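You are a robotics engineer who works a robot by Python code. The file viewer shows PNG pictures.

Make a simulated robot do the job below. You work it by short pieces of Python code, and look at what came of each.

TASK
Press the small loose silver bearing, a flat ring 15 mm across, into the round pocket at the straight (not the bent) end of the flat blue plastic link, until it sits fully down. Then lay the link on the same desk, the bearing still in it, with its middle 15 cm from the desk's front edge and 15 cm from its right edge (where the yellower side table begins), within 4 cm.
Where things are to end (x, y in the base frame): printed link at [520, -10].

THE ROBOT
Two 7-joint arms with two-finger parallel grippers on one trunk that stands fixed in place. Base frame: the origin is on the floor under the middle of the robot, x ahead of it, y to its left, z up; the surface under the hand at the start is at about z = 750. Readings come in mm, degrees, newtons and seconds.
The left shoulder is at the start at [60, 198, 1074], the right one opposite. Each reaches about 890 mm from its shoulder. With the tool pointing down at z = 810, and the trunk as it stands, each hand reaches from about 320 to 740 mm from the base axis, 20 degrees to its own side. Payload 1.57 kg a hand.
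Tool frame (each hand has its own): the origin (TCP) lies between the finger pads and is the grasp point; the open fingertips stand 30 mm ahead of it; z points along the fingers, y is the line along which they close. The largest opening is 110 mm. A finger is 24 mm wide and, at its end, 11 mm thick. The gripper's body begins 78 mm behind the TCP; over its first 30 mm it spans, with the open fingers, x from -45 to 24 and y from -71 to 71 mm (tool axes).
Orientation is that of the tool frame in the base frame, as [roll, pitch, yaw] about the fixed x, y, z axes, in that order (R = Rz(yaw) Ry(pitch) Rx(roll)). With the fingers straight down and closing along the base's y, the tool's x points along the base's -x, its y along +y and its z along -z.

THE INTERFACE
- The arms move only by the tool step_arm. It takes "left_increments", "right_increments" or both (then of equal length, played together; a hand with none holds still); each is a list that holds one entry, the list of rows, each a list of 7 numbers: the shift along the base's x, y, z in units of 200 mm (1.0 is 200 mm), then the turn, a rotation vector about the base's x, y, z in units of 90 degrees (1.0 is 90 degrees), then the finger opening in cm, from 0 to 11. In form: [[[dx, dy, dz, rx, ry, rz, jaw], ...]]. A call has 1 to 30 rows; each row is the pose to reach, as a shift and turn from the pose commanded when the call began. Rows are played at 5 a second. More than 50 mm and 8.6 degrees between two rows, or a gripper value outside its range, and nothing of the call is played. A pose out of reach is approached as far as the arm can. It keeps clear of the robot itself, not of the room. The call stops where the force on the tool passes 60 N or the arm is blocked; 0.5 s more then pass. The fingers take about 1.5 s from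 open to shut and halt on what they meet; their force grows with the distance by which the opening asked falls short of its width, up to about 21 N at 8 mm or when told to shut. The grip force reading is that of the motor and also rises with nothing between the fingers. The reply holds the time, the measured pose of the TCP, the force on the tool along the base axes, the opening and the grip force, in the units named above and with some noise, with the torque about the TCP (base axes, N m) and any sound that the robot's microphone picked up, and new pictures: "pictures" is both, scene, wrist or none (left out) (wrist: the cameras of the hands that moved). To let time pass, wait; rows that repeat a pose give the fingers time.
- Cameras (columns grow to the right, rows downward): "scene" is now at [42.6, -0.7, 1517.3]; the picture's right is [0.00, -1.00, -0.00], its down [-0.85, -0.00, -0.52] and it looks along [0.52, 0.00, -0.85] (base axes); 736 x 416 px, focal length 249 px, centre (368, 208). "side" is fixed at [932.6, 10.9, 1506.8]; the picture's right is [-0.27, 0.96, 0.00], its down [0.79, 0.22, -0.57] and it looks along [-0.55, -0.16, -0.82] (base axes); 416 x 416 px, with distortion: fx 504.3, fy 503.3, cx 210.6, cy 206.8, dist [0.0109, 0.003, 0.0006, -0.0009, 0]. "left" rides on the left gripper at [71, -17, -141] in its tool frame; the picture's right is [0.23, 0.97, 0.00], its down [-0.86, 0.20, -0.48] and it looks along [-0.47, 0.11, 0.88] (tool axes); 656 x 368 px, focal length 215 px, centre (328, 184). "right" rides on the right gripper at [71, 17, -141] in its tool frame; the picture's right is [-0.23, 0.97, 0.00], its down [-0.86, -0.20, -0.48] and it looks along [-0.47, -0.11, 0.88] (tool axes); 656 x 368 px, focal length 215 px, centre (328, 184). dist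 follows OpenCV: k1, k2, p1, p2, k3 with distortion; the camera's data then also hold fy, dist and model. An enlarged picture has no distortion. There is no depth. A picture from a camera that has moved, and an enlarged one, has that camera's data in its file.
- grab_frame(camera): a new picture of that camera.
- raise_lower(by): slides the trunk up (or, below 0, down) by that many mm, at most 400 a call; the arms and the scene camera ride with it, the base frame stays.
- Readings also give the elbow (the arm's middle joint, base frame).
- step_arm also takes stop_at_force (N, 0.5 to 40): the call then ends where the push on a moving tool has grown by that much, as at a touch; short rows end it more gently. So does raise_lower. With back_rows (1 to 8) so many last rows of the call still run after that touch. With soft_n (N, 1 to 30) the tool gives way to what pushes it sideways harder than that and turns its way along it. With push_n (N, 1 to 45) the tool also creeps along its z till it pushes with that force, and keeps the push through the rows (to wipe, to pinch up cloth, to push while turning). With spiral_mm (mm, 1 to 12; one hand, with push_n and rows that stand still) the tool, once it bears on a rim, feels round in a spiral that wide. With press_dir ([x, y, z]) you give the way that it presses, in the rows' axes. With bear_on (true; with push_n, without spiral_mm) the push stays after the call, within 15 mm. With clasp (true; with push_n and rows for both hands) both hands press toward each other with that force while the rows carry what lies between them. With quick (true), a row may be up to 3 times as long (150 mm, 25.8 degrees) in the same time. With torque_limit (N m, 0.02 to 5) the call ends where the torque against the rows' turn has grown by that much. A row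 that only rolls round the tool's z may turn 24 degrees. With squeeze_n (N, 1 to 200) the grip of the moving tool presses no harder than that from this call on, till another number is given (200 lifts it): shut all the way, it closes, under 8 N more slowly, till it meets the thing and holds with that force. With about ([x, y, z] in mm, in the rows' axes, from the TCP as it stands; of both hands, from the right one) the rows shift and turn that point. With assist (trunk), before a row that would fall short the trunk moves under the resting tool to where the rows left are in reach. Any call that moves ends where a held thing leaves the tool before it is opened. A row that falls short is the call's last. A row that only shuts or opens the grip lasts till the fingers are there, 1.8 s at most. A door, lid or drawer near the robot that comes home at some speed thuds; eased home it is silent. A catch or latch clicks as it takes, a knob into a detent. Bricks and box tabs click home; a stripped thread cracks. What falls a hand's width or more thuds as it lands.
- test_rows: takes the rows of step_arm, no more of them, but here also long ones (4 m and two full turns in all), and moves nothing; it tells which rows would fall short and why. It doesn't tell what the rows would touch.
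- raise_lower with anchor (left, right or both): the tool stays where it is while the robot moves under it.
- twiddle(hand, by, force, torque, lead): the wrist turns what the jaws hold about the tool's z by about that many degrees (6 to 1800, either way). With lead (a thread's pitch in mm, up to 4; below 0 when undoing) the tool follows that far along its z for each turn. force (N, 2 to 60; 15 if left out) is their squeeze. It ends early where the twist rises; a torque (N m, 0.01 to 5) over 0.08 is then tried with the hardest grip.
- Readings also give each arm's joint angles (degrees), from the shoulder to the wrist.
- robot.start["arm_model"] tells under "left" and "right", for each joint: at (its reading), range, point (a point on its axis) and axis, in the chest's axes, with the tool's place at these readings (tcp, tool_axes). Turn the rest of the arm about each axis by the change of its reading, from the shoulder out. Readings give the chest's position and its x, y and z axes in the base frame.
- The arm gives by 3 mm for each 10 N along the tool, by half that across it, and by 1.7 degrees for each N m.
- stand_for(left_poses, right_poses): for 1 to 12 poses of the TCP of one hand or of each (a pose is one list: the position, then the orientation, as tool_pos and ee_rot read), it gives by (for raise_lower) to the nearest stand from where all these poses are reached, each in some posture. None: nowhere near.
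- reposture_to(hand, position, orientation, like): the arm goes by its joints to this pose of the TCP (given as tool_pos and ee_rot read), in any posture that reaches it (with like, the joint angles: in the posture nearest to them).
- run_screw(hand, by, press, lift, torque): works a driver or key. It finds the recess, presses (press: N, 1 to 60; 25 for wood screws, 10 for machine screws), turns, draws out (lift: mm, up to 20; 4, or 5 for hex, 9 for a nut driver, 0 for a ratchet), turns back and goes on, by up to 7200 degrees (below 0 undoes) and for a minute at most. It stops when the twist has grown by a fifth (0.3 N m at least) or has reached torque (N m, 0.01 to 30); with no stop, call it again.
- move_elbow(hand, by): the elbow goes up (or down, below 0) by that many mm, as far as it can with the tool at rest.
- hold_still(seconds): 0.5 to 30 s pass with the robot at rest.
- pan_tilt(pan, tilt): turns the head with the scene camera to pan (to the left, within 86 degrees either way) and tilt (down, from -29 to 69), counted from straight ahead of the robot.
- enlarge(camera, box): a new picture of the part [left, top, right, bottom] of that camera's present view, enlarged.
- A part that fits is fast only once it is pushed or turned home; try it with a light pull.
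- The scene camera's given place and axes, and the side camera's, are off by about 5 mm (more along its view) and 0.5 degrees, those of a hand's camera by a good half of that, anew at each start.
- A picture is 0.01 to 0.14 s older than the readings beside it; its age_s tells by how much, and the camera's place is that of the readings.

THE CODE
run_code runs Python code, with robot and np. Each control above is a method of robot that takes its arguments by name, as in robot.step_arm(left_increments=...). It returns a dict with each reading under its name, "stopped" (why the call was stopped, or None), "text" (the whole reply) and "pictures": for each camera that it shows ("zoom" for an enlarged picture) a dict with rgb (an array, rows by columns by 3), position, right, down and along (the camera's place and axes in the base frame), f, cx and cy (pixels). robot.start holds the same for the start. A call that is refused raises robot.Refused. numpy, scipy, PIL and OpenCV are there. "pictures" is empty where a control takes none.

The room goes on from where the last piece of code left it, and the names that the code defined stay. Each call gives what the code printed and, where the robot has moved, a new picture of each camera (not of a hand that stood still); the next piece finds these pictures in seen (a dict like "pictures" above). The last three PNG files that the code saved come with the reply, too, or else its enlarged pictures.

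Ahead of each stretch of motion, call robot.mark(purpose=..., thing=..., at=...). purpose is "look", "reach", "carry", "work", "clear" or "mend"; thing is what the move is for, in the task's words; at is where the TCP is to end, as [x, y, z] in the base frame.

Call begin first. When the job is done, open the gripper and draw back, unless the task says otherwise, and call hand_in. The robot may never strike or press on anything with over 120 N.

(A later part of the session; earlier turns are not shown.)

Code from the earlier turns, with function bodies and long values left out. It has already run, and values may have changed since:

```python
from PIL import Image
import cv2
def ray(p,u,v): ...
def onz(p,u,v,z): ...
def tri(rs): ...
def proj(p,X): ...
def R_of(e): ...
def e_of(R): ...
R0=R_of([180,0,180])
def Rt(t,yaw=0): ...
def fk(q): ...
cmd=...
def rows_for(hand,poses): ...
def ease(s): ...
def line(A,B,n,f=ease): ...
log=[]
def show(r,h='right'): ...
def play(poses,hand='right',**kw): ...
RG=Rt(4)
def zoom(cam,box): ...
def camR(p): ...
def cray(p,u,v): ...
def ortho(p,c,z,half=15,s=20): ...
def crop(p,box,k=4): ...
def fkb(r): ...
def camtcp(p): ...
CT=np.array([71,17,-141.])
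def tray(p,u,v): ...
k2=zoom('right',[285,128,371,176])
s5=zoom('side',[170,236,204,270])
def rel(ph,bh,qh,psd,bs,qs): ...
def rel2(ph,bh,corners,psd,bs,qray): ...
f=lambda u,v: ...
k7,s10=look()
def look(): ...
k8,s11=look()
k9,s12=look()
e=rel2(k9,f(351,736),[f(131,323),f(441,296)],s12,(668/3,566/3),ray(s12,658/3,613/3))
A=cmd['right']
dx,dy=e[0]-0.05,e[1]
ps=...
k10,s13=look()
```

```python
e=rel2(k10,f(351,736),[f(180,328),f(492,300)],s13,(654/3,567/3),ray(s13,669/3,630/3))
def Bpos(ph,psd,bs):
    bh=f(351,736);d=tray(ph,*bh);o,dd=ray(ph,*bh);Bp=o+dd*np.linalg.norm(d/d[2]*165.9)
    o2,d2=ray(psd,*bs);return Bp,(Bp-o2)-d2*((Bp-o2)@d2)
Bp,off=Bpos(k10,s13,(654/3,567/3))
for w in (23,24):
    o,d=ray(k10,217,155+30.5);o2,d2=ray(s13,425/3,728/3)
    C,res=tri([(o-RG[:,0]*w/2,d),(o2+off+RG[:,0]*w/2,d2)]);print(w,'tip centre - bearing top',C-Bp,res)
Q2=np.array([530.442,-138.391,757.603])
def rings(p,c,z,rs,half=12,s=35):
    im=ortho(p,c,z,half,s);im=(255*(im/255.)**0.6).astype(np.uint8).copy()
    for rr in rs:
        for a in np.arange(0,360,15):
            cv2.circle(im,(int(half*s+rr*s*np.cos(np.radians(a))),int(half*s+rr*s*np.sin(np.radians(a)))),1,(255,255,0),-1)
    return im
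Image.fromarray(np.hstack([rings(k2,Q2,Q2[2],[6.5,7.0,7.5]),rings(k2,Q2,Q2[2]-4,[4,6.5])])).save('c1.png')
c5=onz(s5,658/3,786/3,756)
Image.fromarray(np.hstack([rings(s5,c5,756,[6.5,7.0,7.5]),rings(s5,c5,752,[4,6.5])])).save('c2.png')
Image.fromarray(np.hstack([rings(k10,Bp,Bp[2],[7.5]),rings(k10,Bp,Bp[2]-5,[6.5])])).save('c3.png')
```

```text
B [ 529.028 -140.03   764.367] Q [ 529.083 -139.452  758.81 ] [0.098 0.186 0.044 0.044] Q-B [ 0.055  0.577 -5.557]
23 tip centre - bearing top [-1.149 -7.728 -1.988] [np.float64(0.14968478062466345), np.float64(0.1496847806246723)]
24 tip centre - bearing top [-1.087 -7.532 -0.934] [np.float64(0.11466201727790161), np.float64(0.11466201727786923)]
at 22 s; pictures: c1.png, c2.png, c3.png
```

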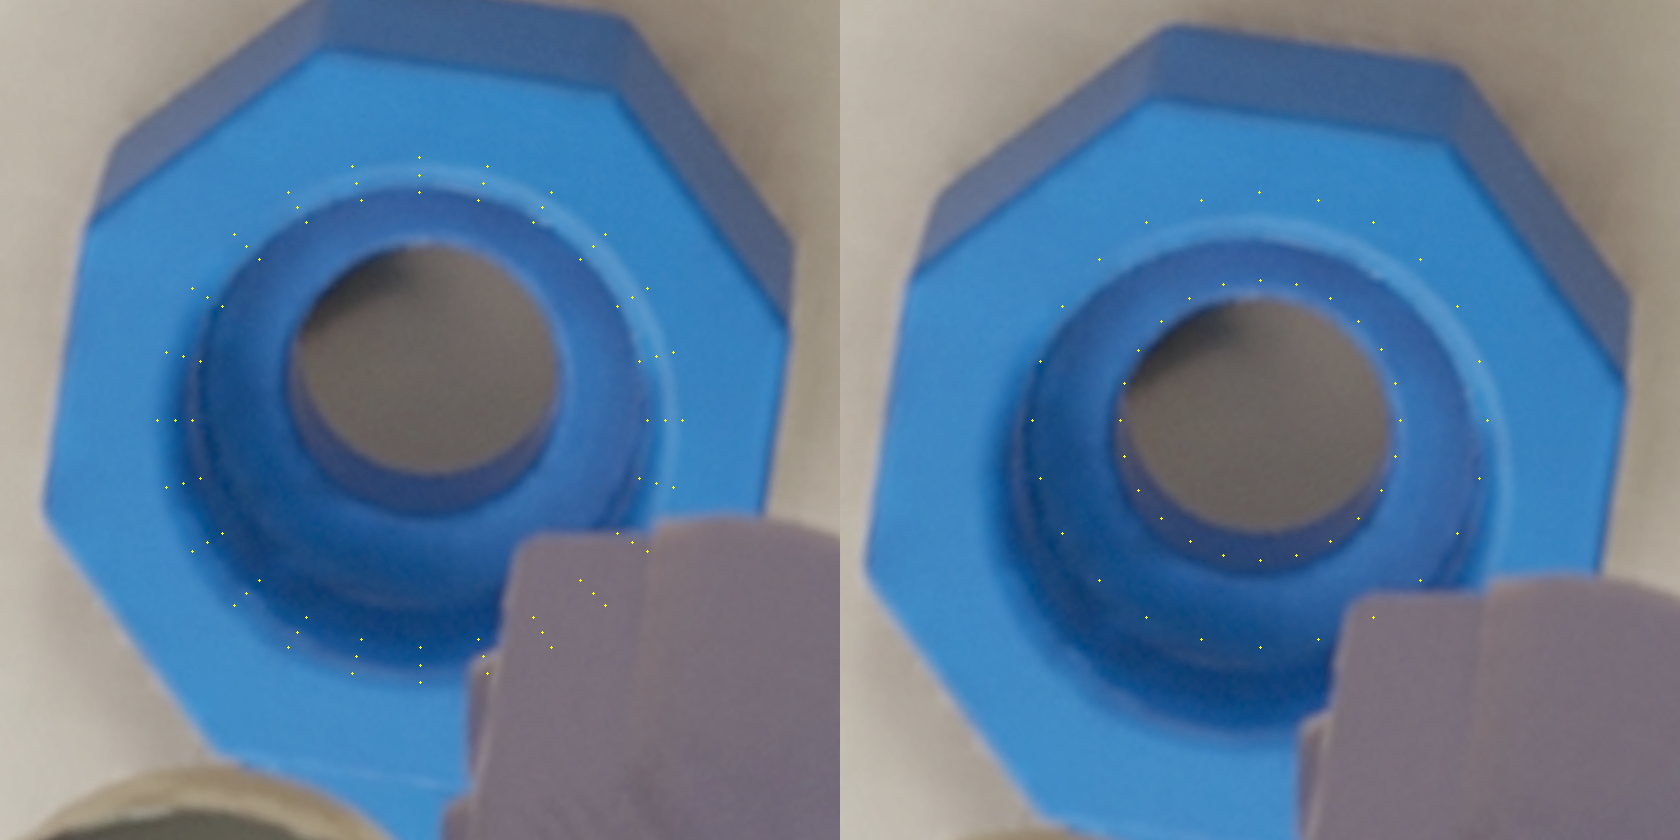

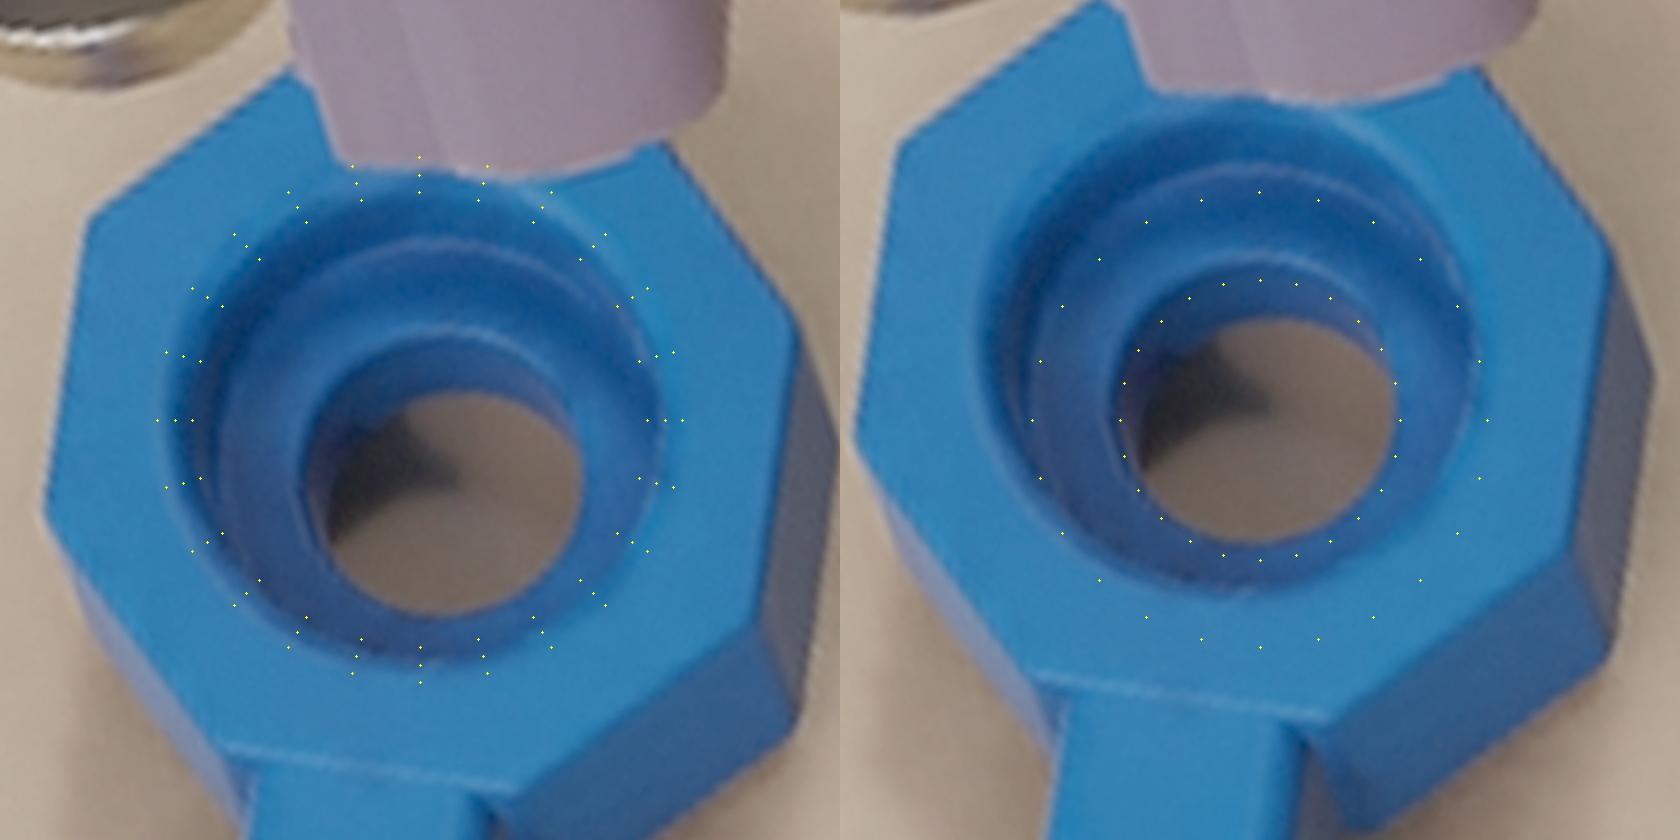

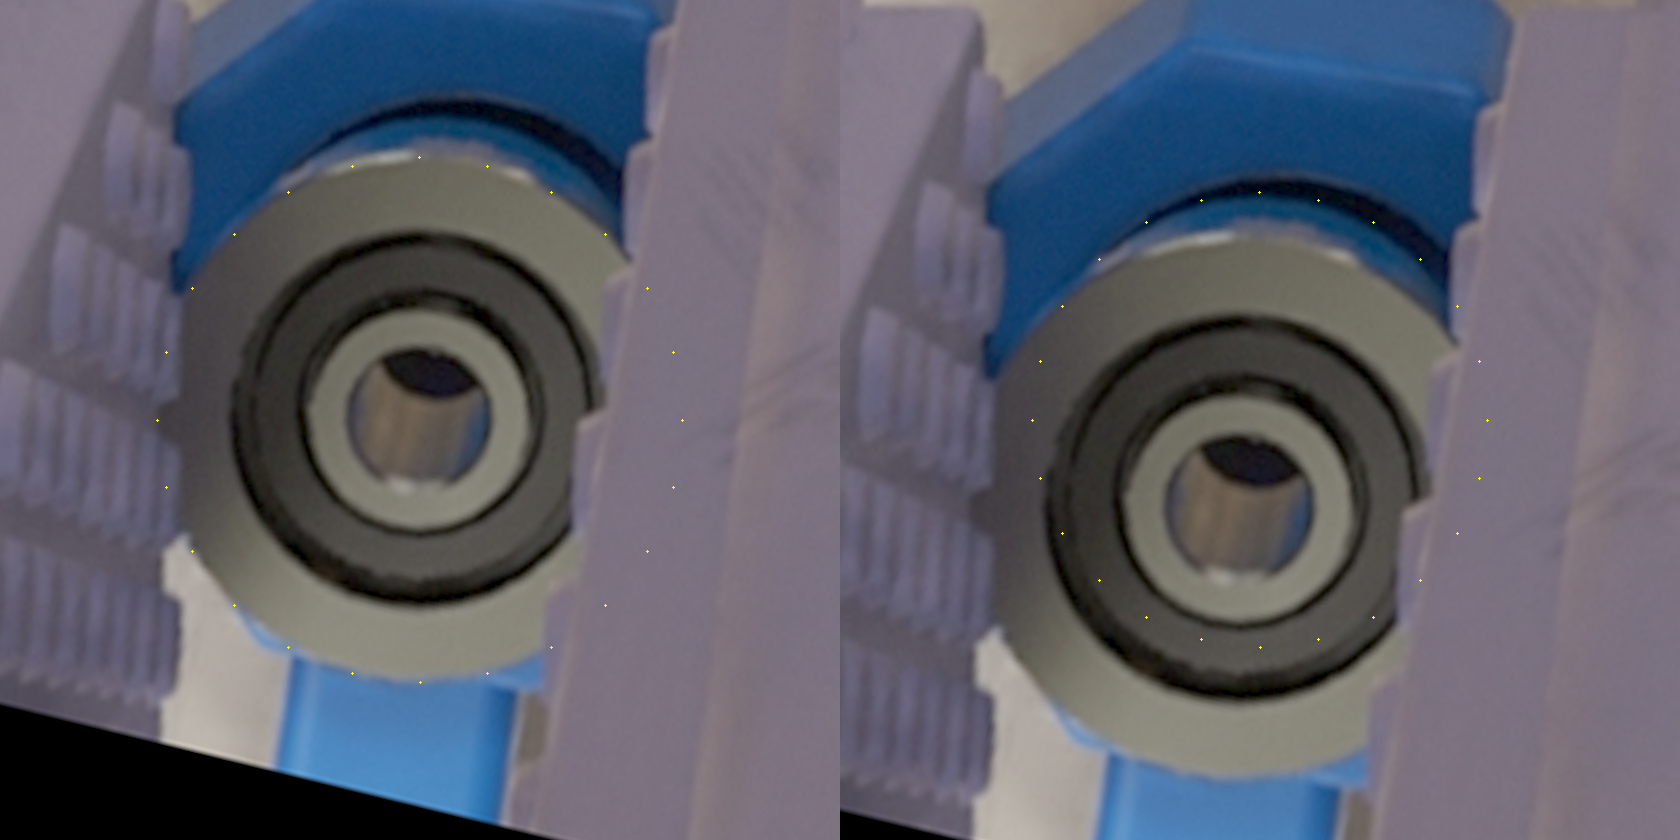

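```python
A=cmd['right']
ps=[(A[0]+[0,0.4*i,-min(2.6,0.6*i)],RG,0.0) for i in range(1,7)]
r=play(ps)
k11,s14=look()
print([l['left_tool_pos'] for l in log])
```

```text
t 23.3 stopped None
  tool_pos [529.5, -137.9, 788.1]
  ee_rot [180.0, 4.1, 179.8]
  contact_force [0.7, -1.4, 4.5]
  torque [-0.1, 0.04, 0.0]
  opening 13.9
  grip_force 21.0
  joint angles [7.9, 44.8, 16.3, 103.4, -51.3, 42.3, 44.7]
  chest [2.6, -0.2, 1073.2]
[ 527.85  -137.045  787.232] [ 528.139 -137.382  787.059]
[[557.5, 116.2, 969.7], [557.5, 116.2, 969.7], [557.5, 116.2, 969.7], [557.5, 116.2, 969.7], [557.5, 116.3, 969.7], [557.4, 116.3, 969.7], [557.5, 116.3, 969.7], [557.4, 116.3, 969.7], [557.5, 116.4, 969.7], [557.3, 116.4, 969.8], [557.4, 116.3, 969.8], [557.4, 116.3, 969.8], [557.3, 116.3, 969.8], [557.4, 116.3, 969.8]]
at 23 s; pictures: scene, side, c1.png, c2.png
```

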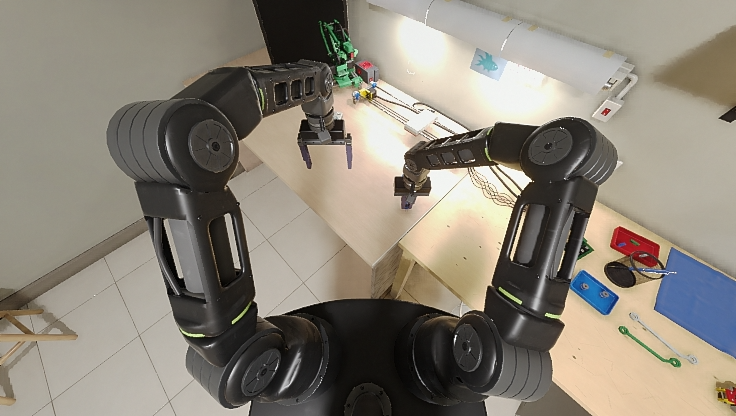

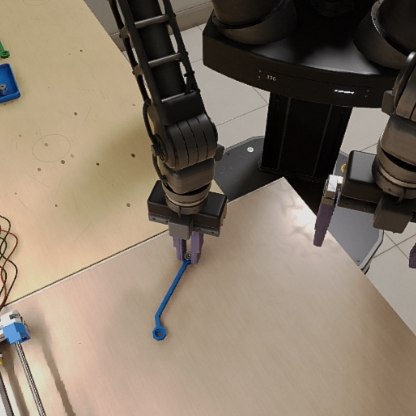

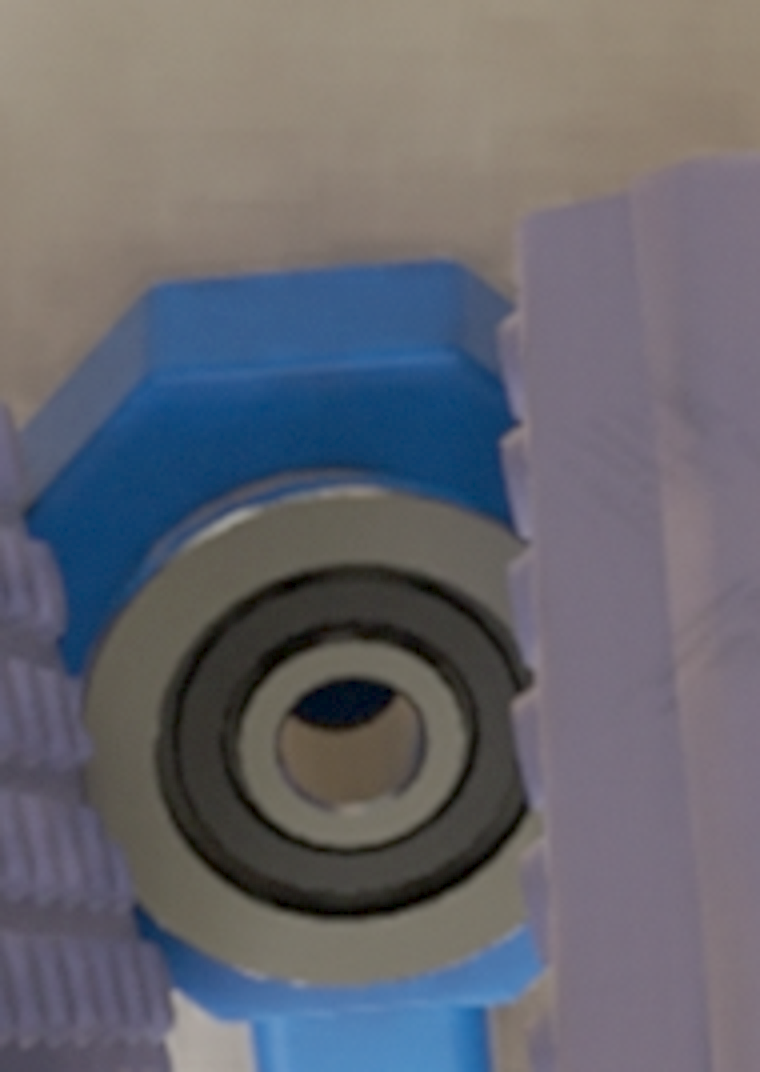

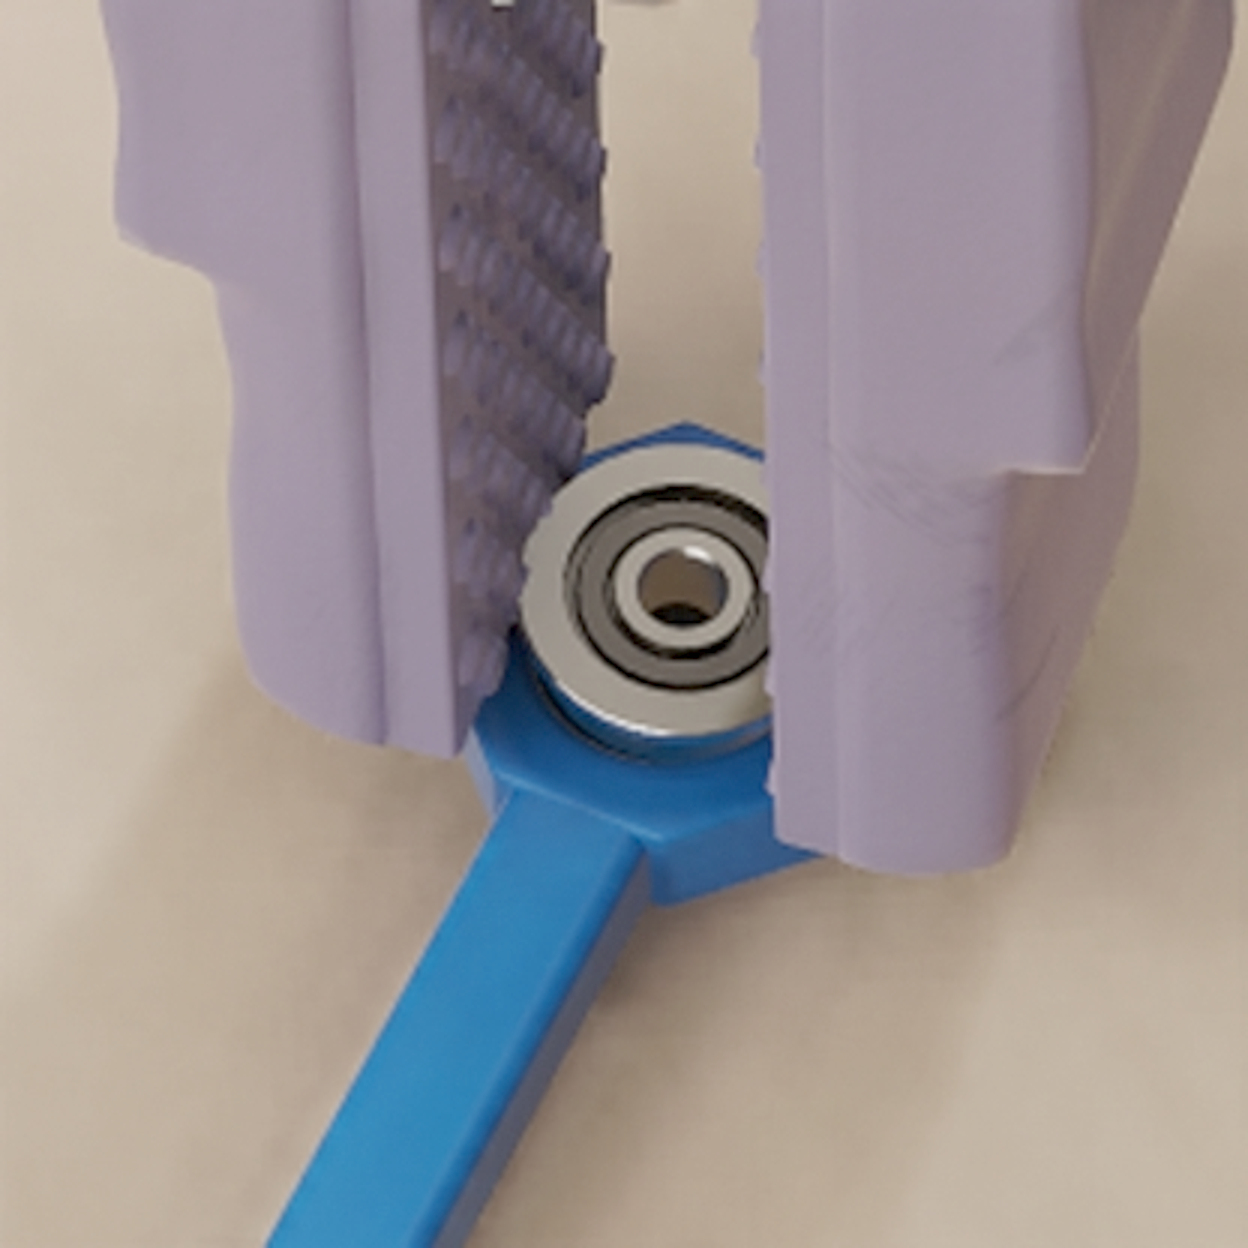

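```python
e=rel2(k11,f(351,745),[f(148,382),f(460,350)],s14,(683/3,587/3),ray(s14,676/3,632/3))
A=cmd['right']
ps=[(A[0]+[0,-0.4*min(1,i/2),-0.7*i],RG,0.0) for i in range(1,8)]
r=play(ps)
k12,s15=look()
```

```text
B [ 529.084 -138.298  762.163] Q [ 529.412 -138.659  758.313] [0.132 0.17  0.021 0.021] Q-B [ 0.328 -0.361 -3.85 ]
t 24.8 stopped None
  tool_pos [529.5, -137.9, 787.9]
  ee_rot [-179.9, 4.2, 179.8]
  contact_force [-0.5, -2.0, 16.7]
  torque [-0.08, 0.04, 0.03]
  opening 13.9
  grip_force 21.2
  joint angles [7.8, 45.0, 16.2, 103.3, -51.4, 42.2, 44.8]
  chest [0.4, -0.0, 1074.6]
[ 526.154 -136.394  787.9  ] [ 528.514 -137.178  786.606]
at 25 s; pictures: scene, side, c1.png, c2.png
```

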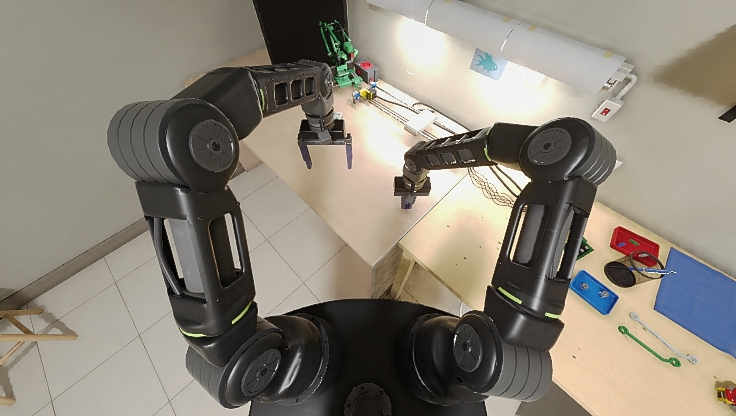

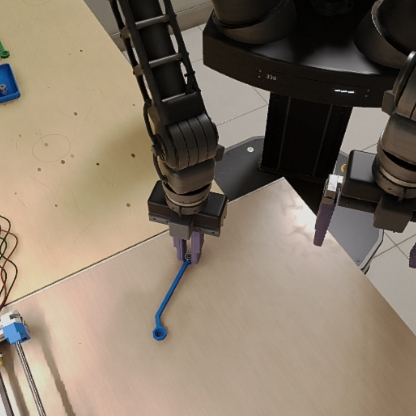

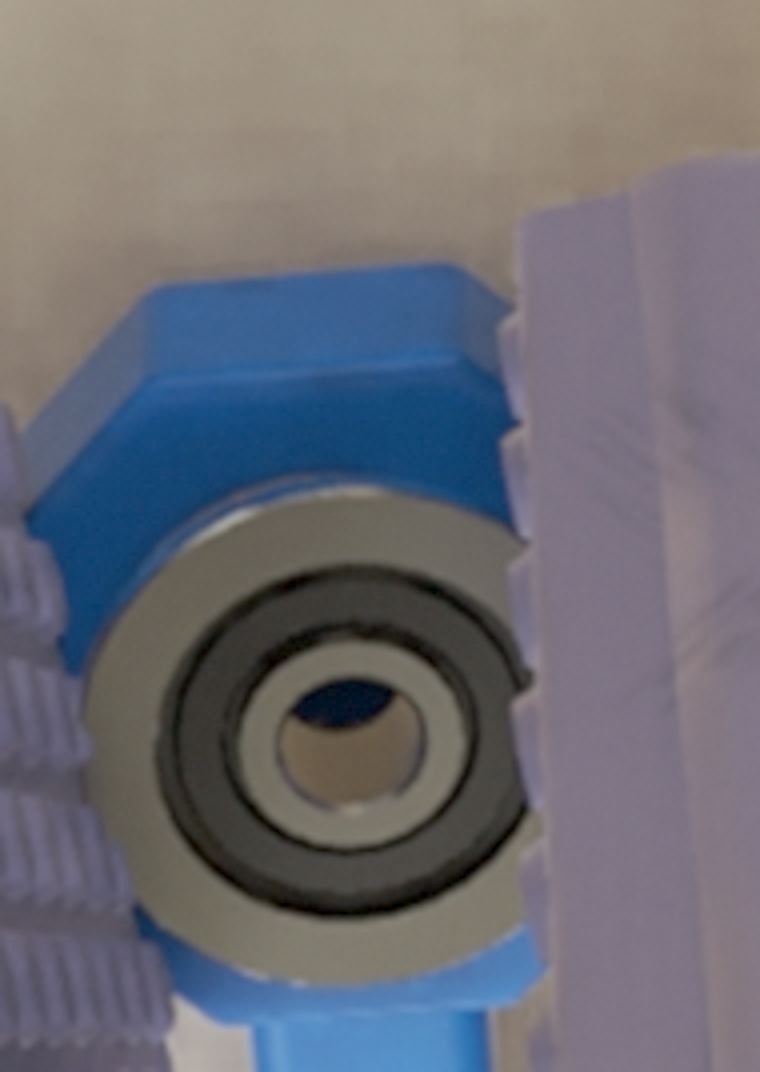

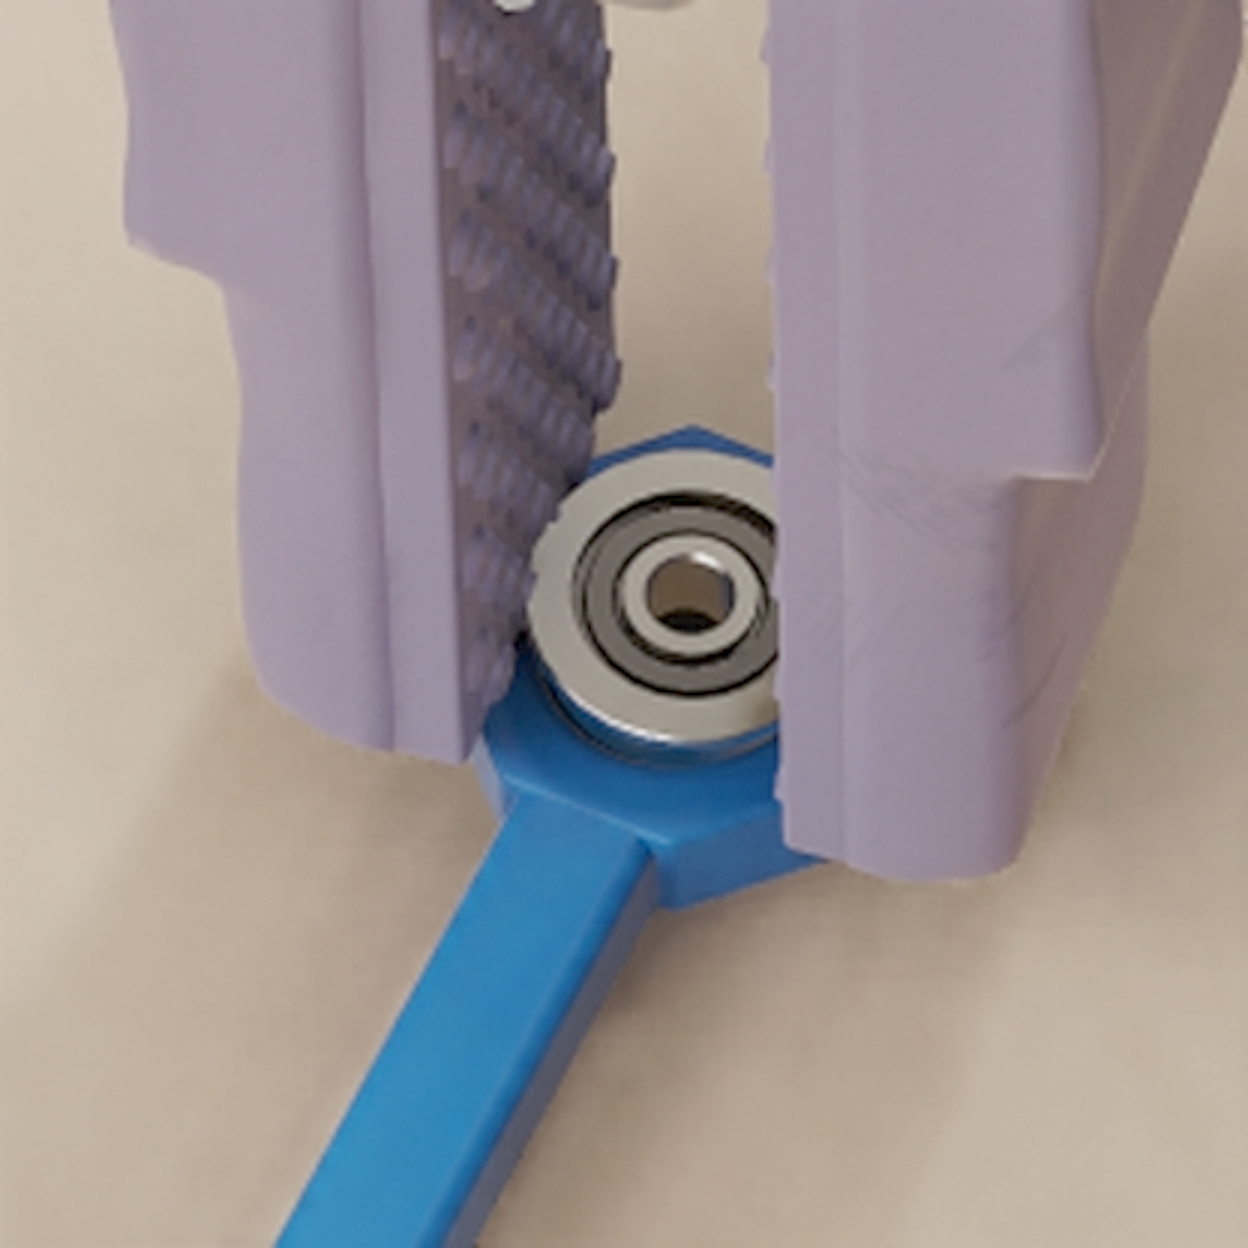

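```python
A=cmd['right'];p=A[0]
ps=[(p+[0,0,3],RG,0.0),(p+[0,0,5.7],RG,0.0),(p+[0,0,5.7],RG,2.3)]
ps+=line([p+[0,0,5.7],RG,2.3],[p+[3.0,0,16],R0,2.3],3)
r=play(ps)
k13,s16=look()
```

```text
t 27.0 stopped None
  tool_pos [531.0, -137.7, 796.3]
  ee_rot [-179.9, 0.0, 179.9]
  contact_force [-1.2, 0.0, -0.9]
  torque [0.02, 0.01, 0.0]
  opening 22.9
  grip_force 0.0
  joint angles [8.9, 46.2, 18.4, 98.7, -46.7, 48.8, 39.7]
  chest [2.4, -0.4, 1073.6]
[ 530.166 -137.568  796.895] [ 530.299 -136.405  795.565]
at 27 s; pictures: scene, right, side, c1.png, c2.png
```

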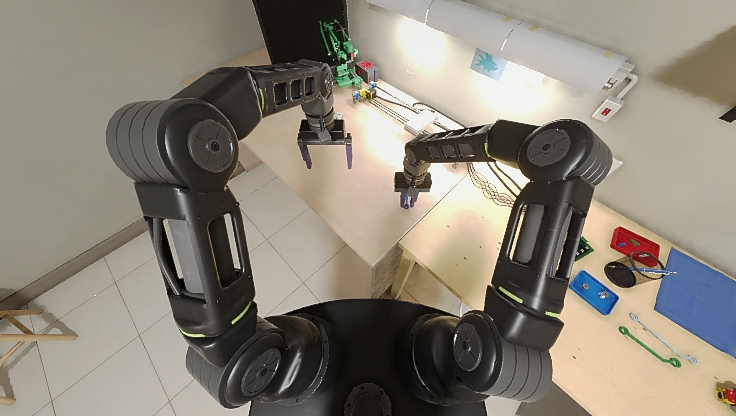

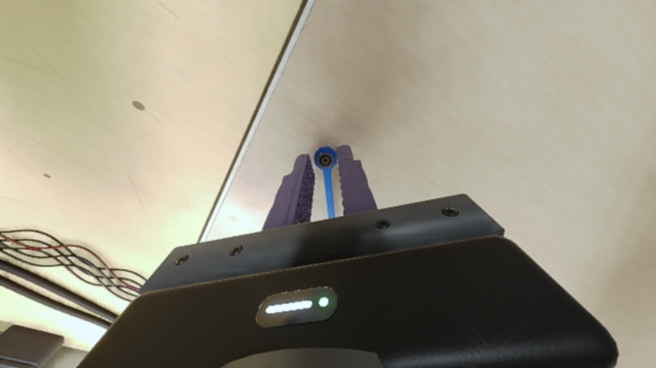

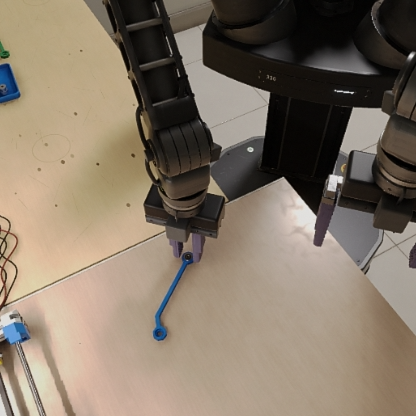

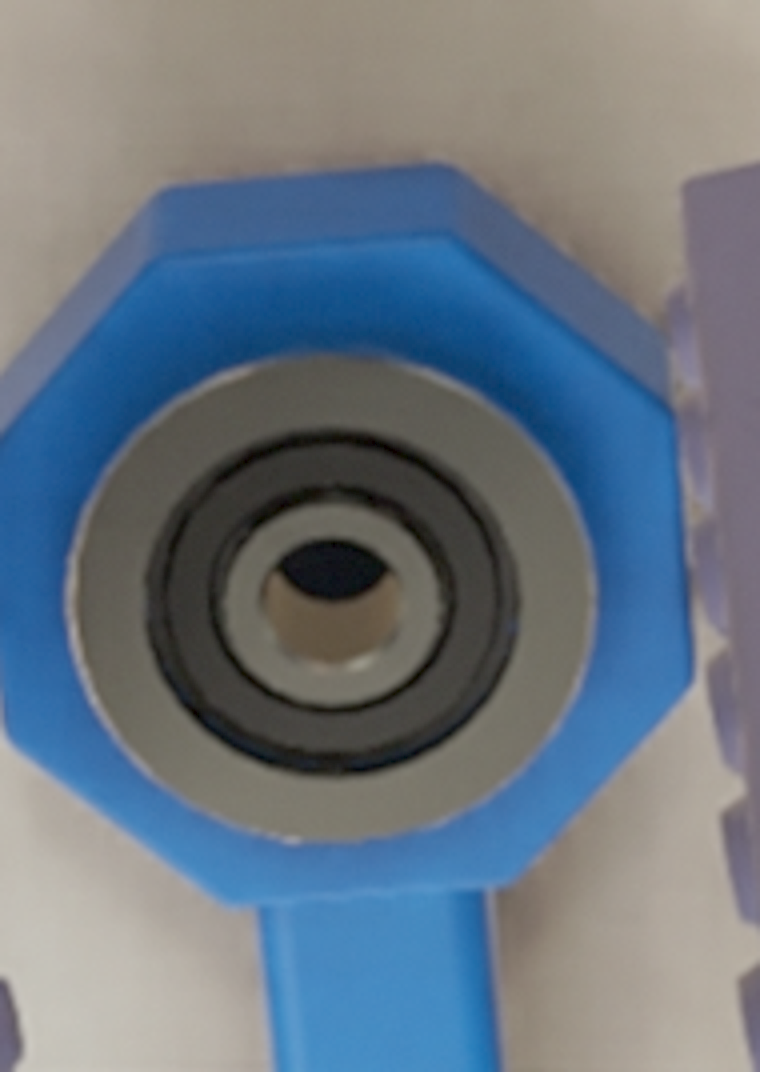

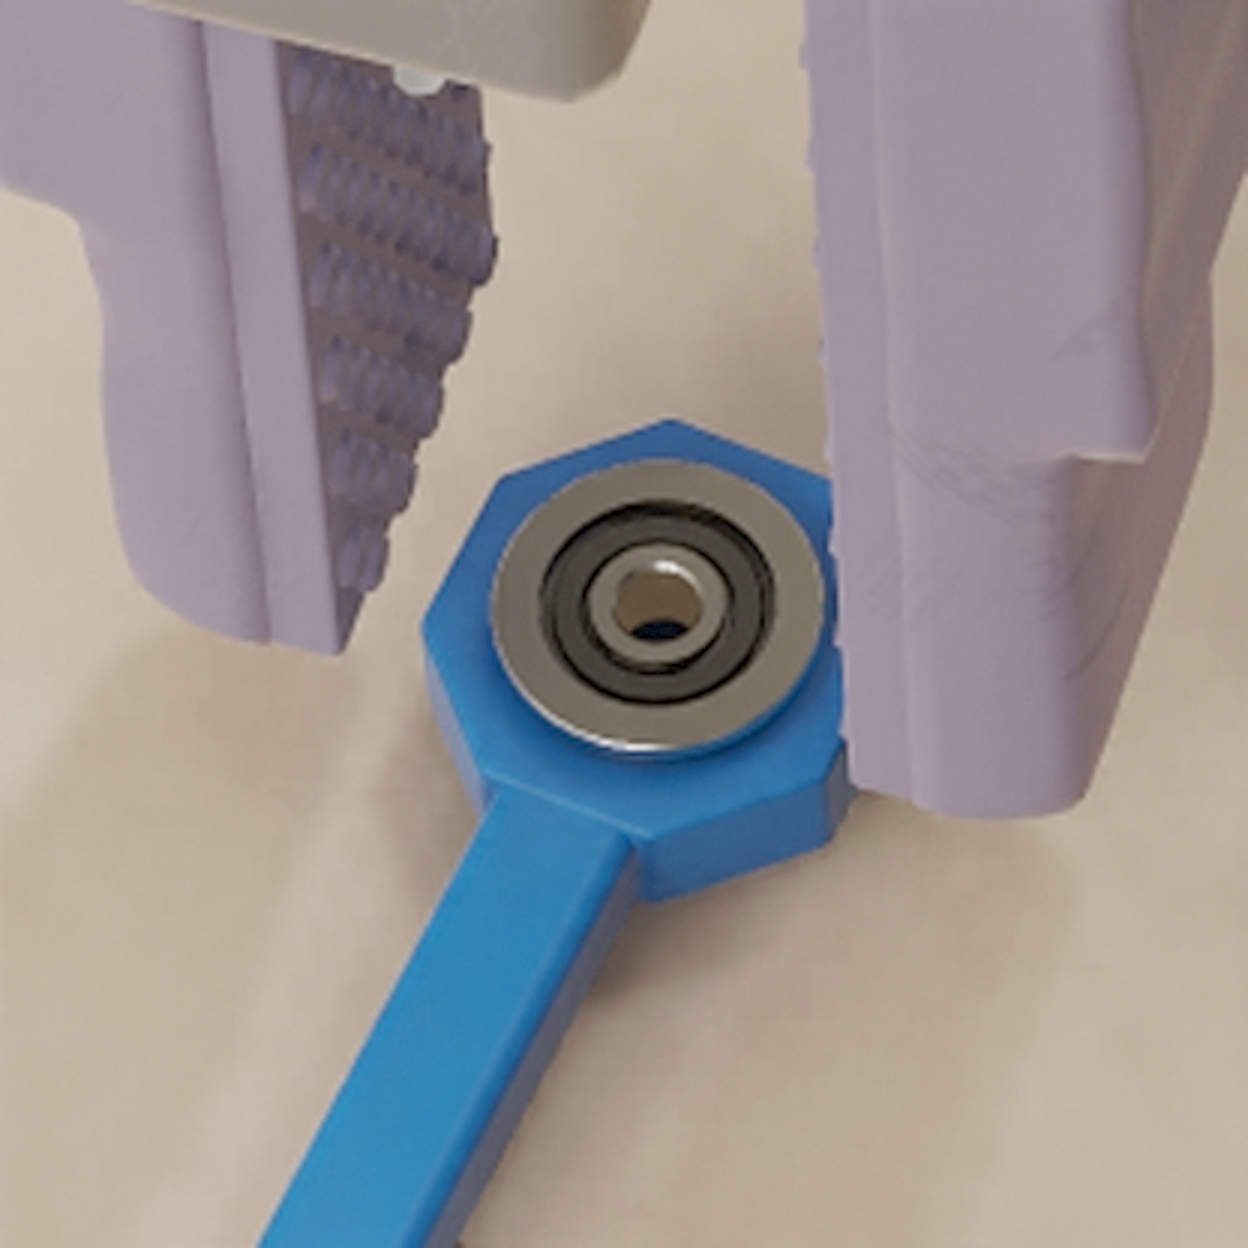

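```python
d=tray(k13,*f(333,603));bt=CT+d/d[2]*176.6;print(bt)
dx=-(bt[0]-1.6);dy=bt[1]+1.0;print(dx,dy)
A=cmd['right'];p=A[0]
robot.mark(purpose='work',thing='silver bearing',at=[float(530.5+dx),float(-137.3+dy),788])
ps=[(p+[dx/2,dy/2,-0.7],R0,0.0),(p+[dx,dy,-1.5],R0,0.0),(p+[dx,dy,-2.3],R0,0.0),(p+[dx,dy,-3.3],R0,0.0),(p+[dx,dy,-4.5],R0,0.0)]
r=play(ps)
A=cmd['right']
r=play([(A[0],R0,0.0)]*12,push_n=35)
print(r['text'])
k14,s17=look()
```

```text
[ 0.745 -1.496 35.6  ]
0.8547098927948924 -0.4960061662298294
t 28.7 stopped None
  tool_pos [530.9, -136.7, 790.9]
  ee_rot [-179.9, -0.1, 179.9]
  contact_force [0.5, 0.0, 0.1]
  torque [-0.03, 0.01, 0.04]
  opening 0.2
  grip_force 16.2
  joint angles [8.8, 46.8, 18.1, 98.6, -46.8, 48.4, 39.8]
  chest [2.4, -0.4, 1073.6]
t 31.3 stopped None
  tool_pos [532.2, -136.1, 787.6]
  ee_rot [-179.9, 0.1, 179.9]
  contact_force [-6.6, -3.4, 35.9]
  torque [-0.05, 0.15, -0.04]
  opening 0.2
  grip_force 16.9
  joint angles [8.5, 47.6, 17.6, 97.8, -47.1, 48.0, 39.8]
  chest [-1.7, 0.3, 1074.3]
t: 31.3
left_tool_pos: [557.1, 117.9, 970.7]
left_ee_rot: [-180.0, 0.0, -180.0]
left_contact_force: [-0.2, 0.3, -0.7]
left_mean force: [-0.09, 0.0, -0.1]
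left_torque: [0.0, 0.01, -0.01]
left_opening: 110.1
left_grip_force: 0.2
left_joint angles: [-24.5, 34.8, -14.6, 85.2, -12.5, 65.8, 17.7]
left_elbow: [248.8, 207.4, 1319.9]
right_tool_pos: [532.2, -136.1, 787.6]
right_ee_rot: [-179.9, 0.1, 179.9]
right_contact_force: [-6.6, -3.4, 35.9]
right_mean force: [-5.29, -1.81, 29.31]
right_torque: [-0.05, 0.15, -0.04]
right_opening: 0.2
right_grip_force: 16.9
right_joint angles: [8.5, 47.6, 17.6, 97.8, -47.1, 48.0, 39.8]
right_elbow: [308.9, -284.5, 1236.6]
right joints allow a turn about the tool's z of: [200.0, -220.0]
trunk travel left (down, up): [-522.0, 68.0]
chest position: [-1.7, 0.3, 1074.3]
chest axes: [[1.0, 0.0, 0.0004], [0.0, 1.0, -0.0002], [-0.0004, 0.0002, 1.0]]
head pan, tilt: [0.0, 58.4]
[ 529.937 -136.035  789.956] [ 531.864 -138.56   788.094]
at 31 s; pictures: scene, right, side, c1.png, c2.png
```

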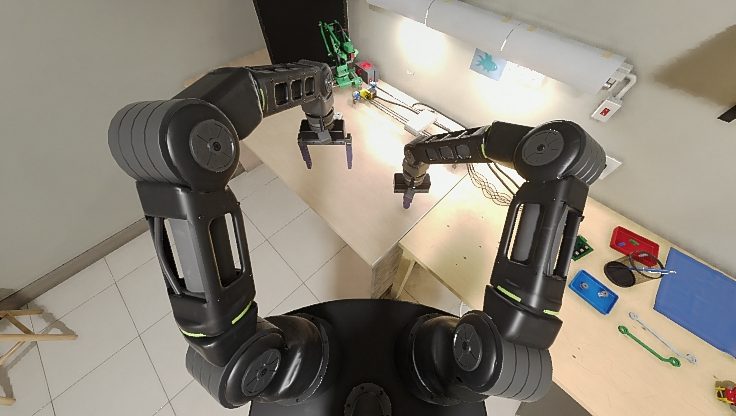

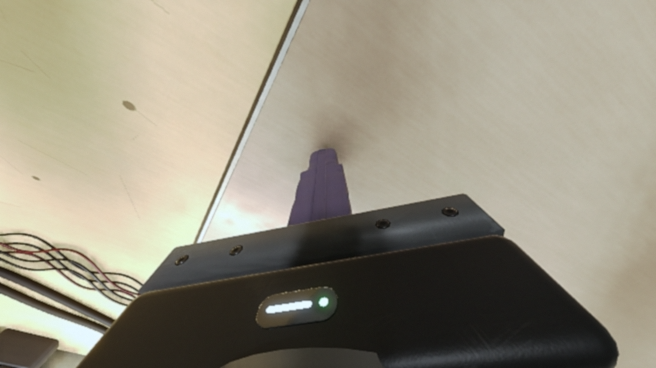

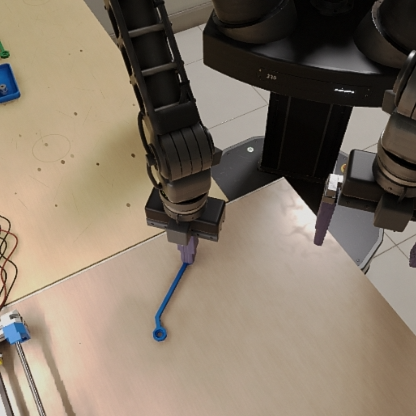

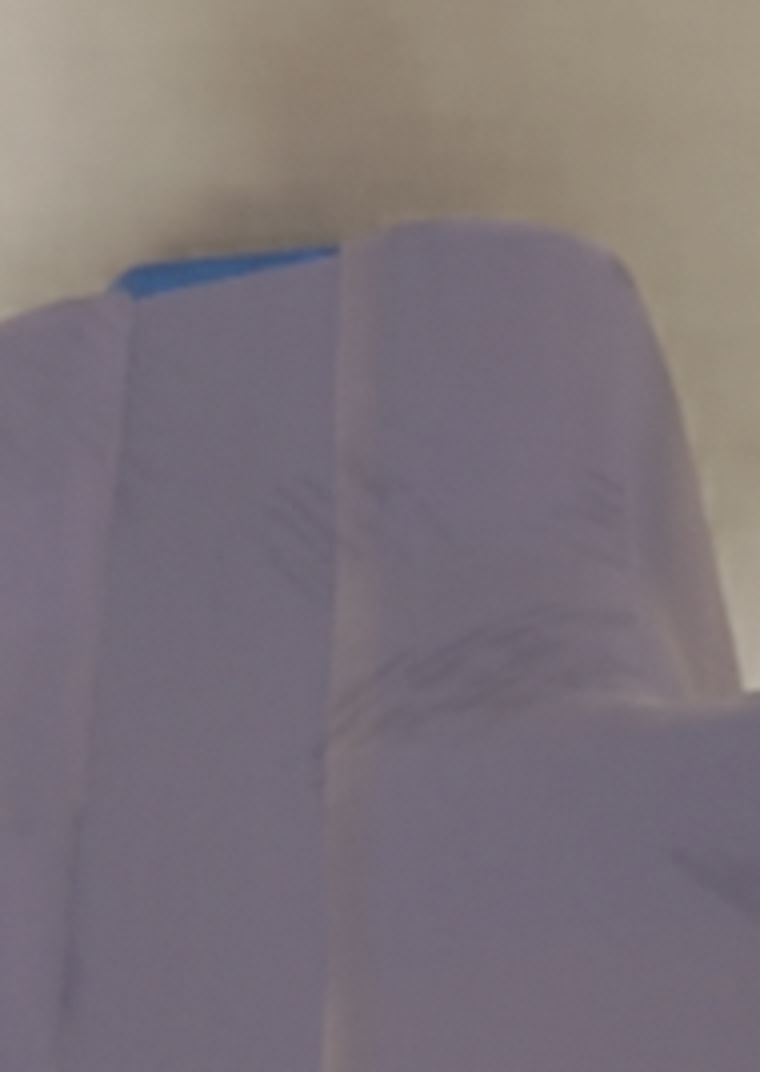

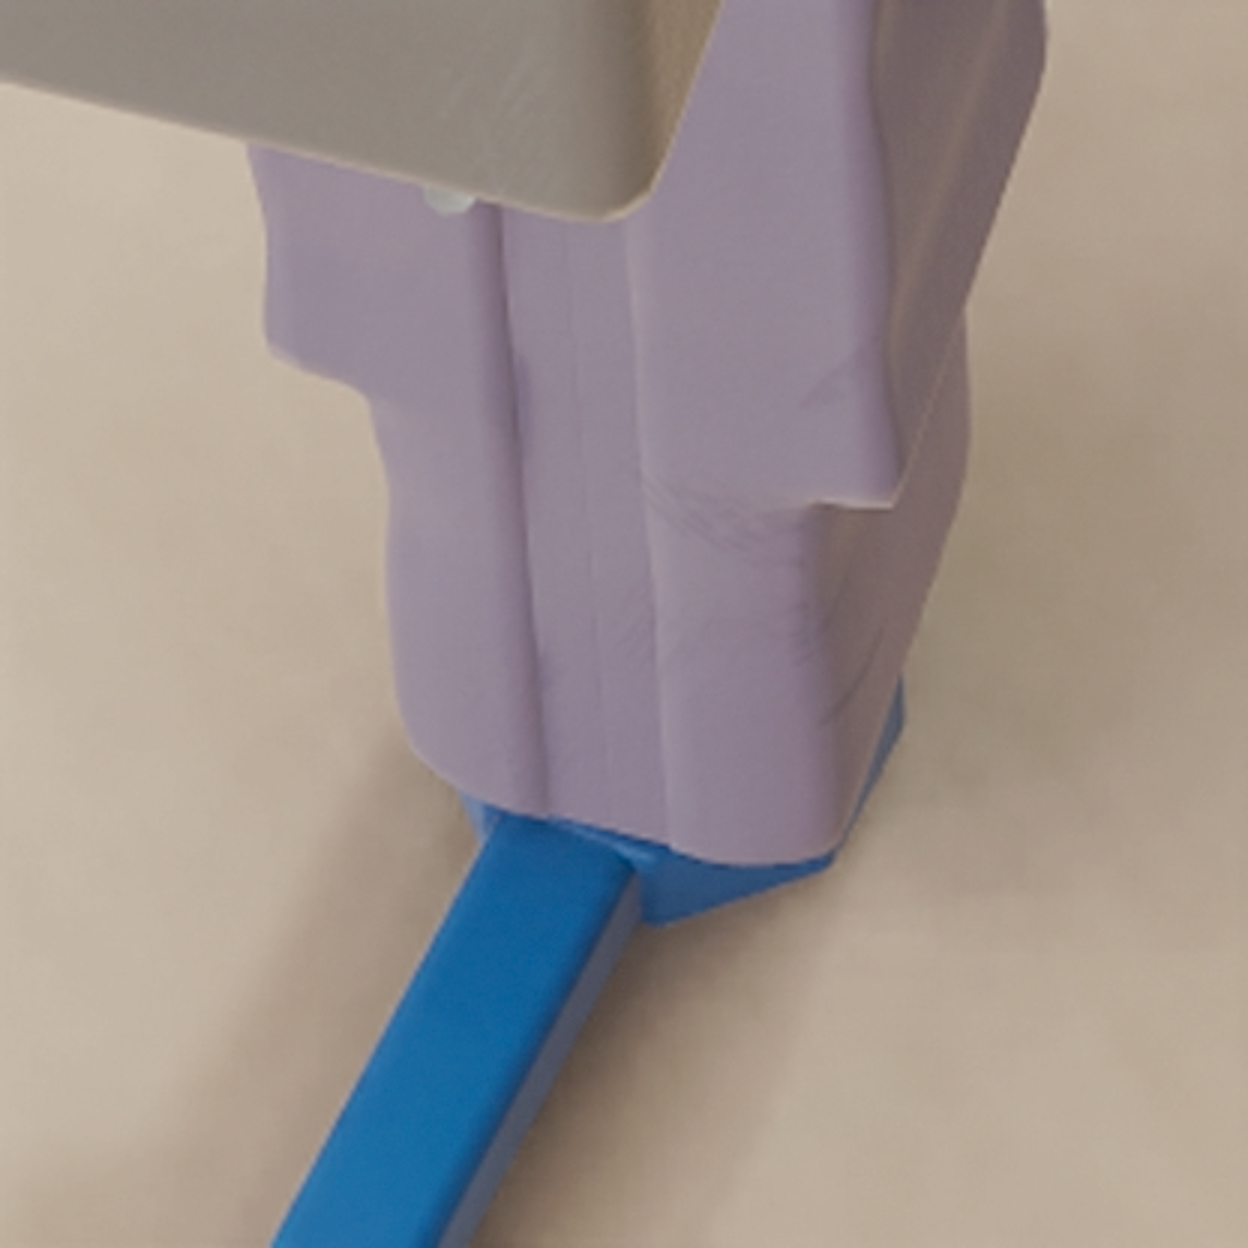

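```python
cmd['right'][0]=np.array([531.5,-137,777.]);p=cmd['right'][0]
robot.mark(purpose='clear',thing='silver bearing',at=[531.5,-137,799])
ps=[(p+[0,0,4],R0,0.0),(p+[0,0,10],R0,0.0),(p+[0,0,16],R0,0.0),(p+[0,0,20],R0,3.0),(p+[0,0,22],R0,3.0)]
r=play(ps)
k15=zoom('right',[285,128,371,176]);s18=zoom('side',[170,240,204,274])
g=lambda im:im.point(lambda v:255*(v/255)**0.7)
g(crop(k15,(205,110,415,340),4)).save('c1.png');g(crop(s18,(0,0,416,416),3)).save('c2.png')
c1=zoom('scene',[385,195,425,218]);Image.fromarray(c1['rgb']).save('c3.png')
```

```text
t 33.7 stopped None
  tool_pos [531.9, -138.4, 794.5]
  ee_rot [-180.0, 0.0, 179.9]
  contact_force [-0.5, 0.5, -0.1]
  torque [-0.02, 0.01, -0.01]
  opening 29.9
  grip_force 0.0
  joint angles [8.5, 46.3, 17.8, 98.6, -46.3, 48.4, 39.4]
  chest [3.0, -1.4, 1073.8]
at 34 s; pictures: scene, right, side, c1.png, c2.png, c3.png
```

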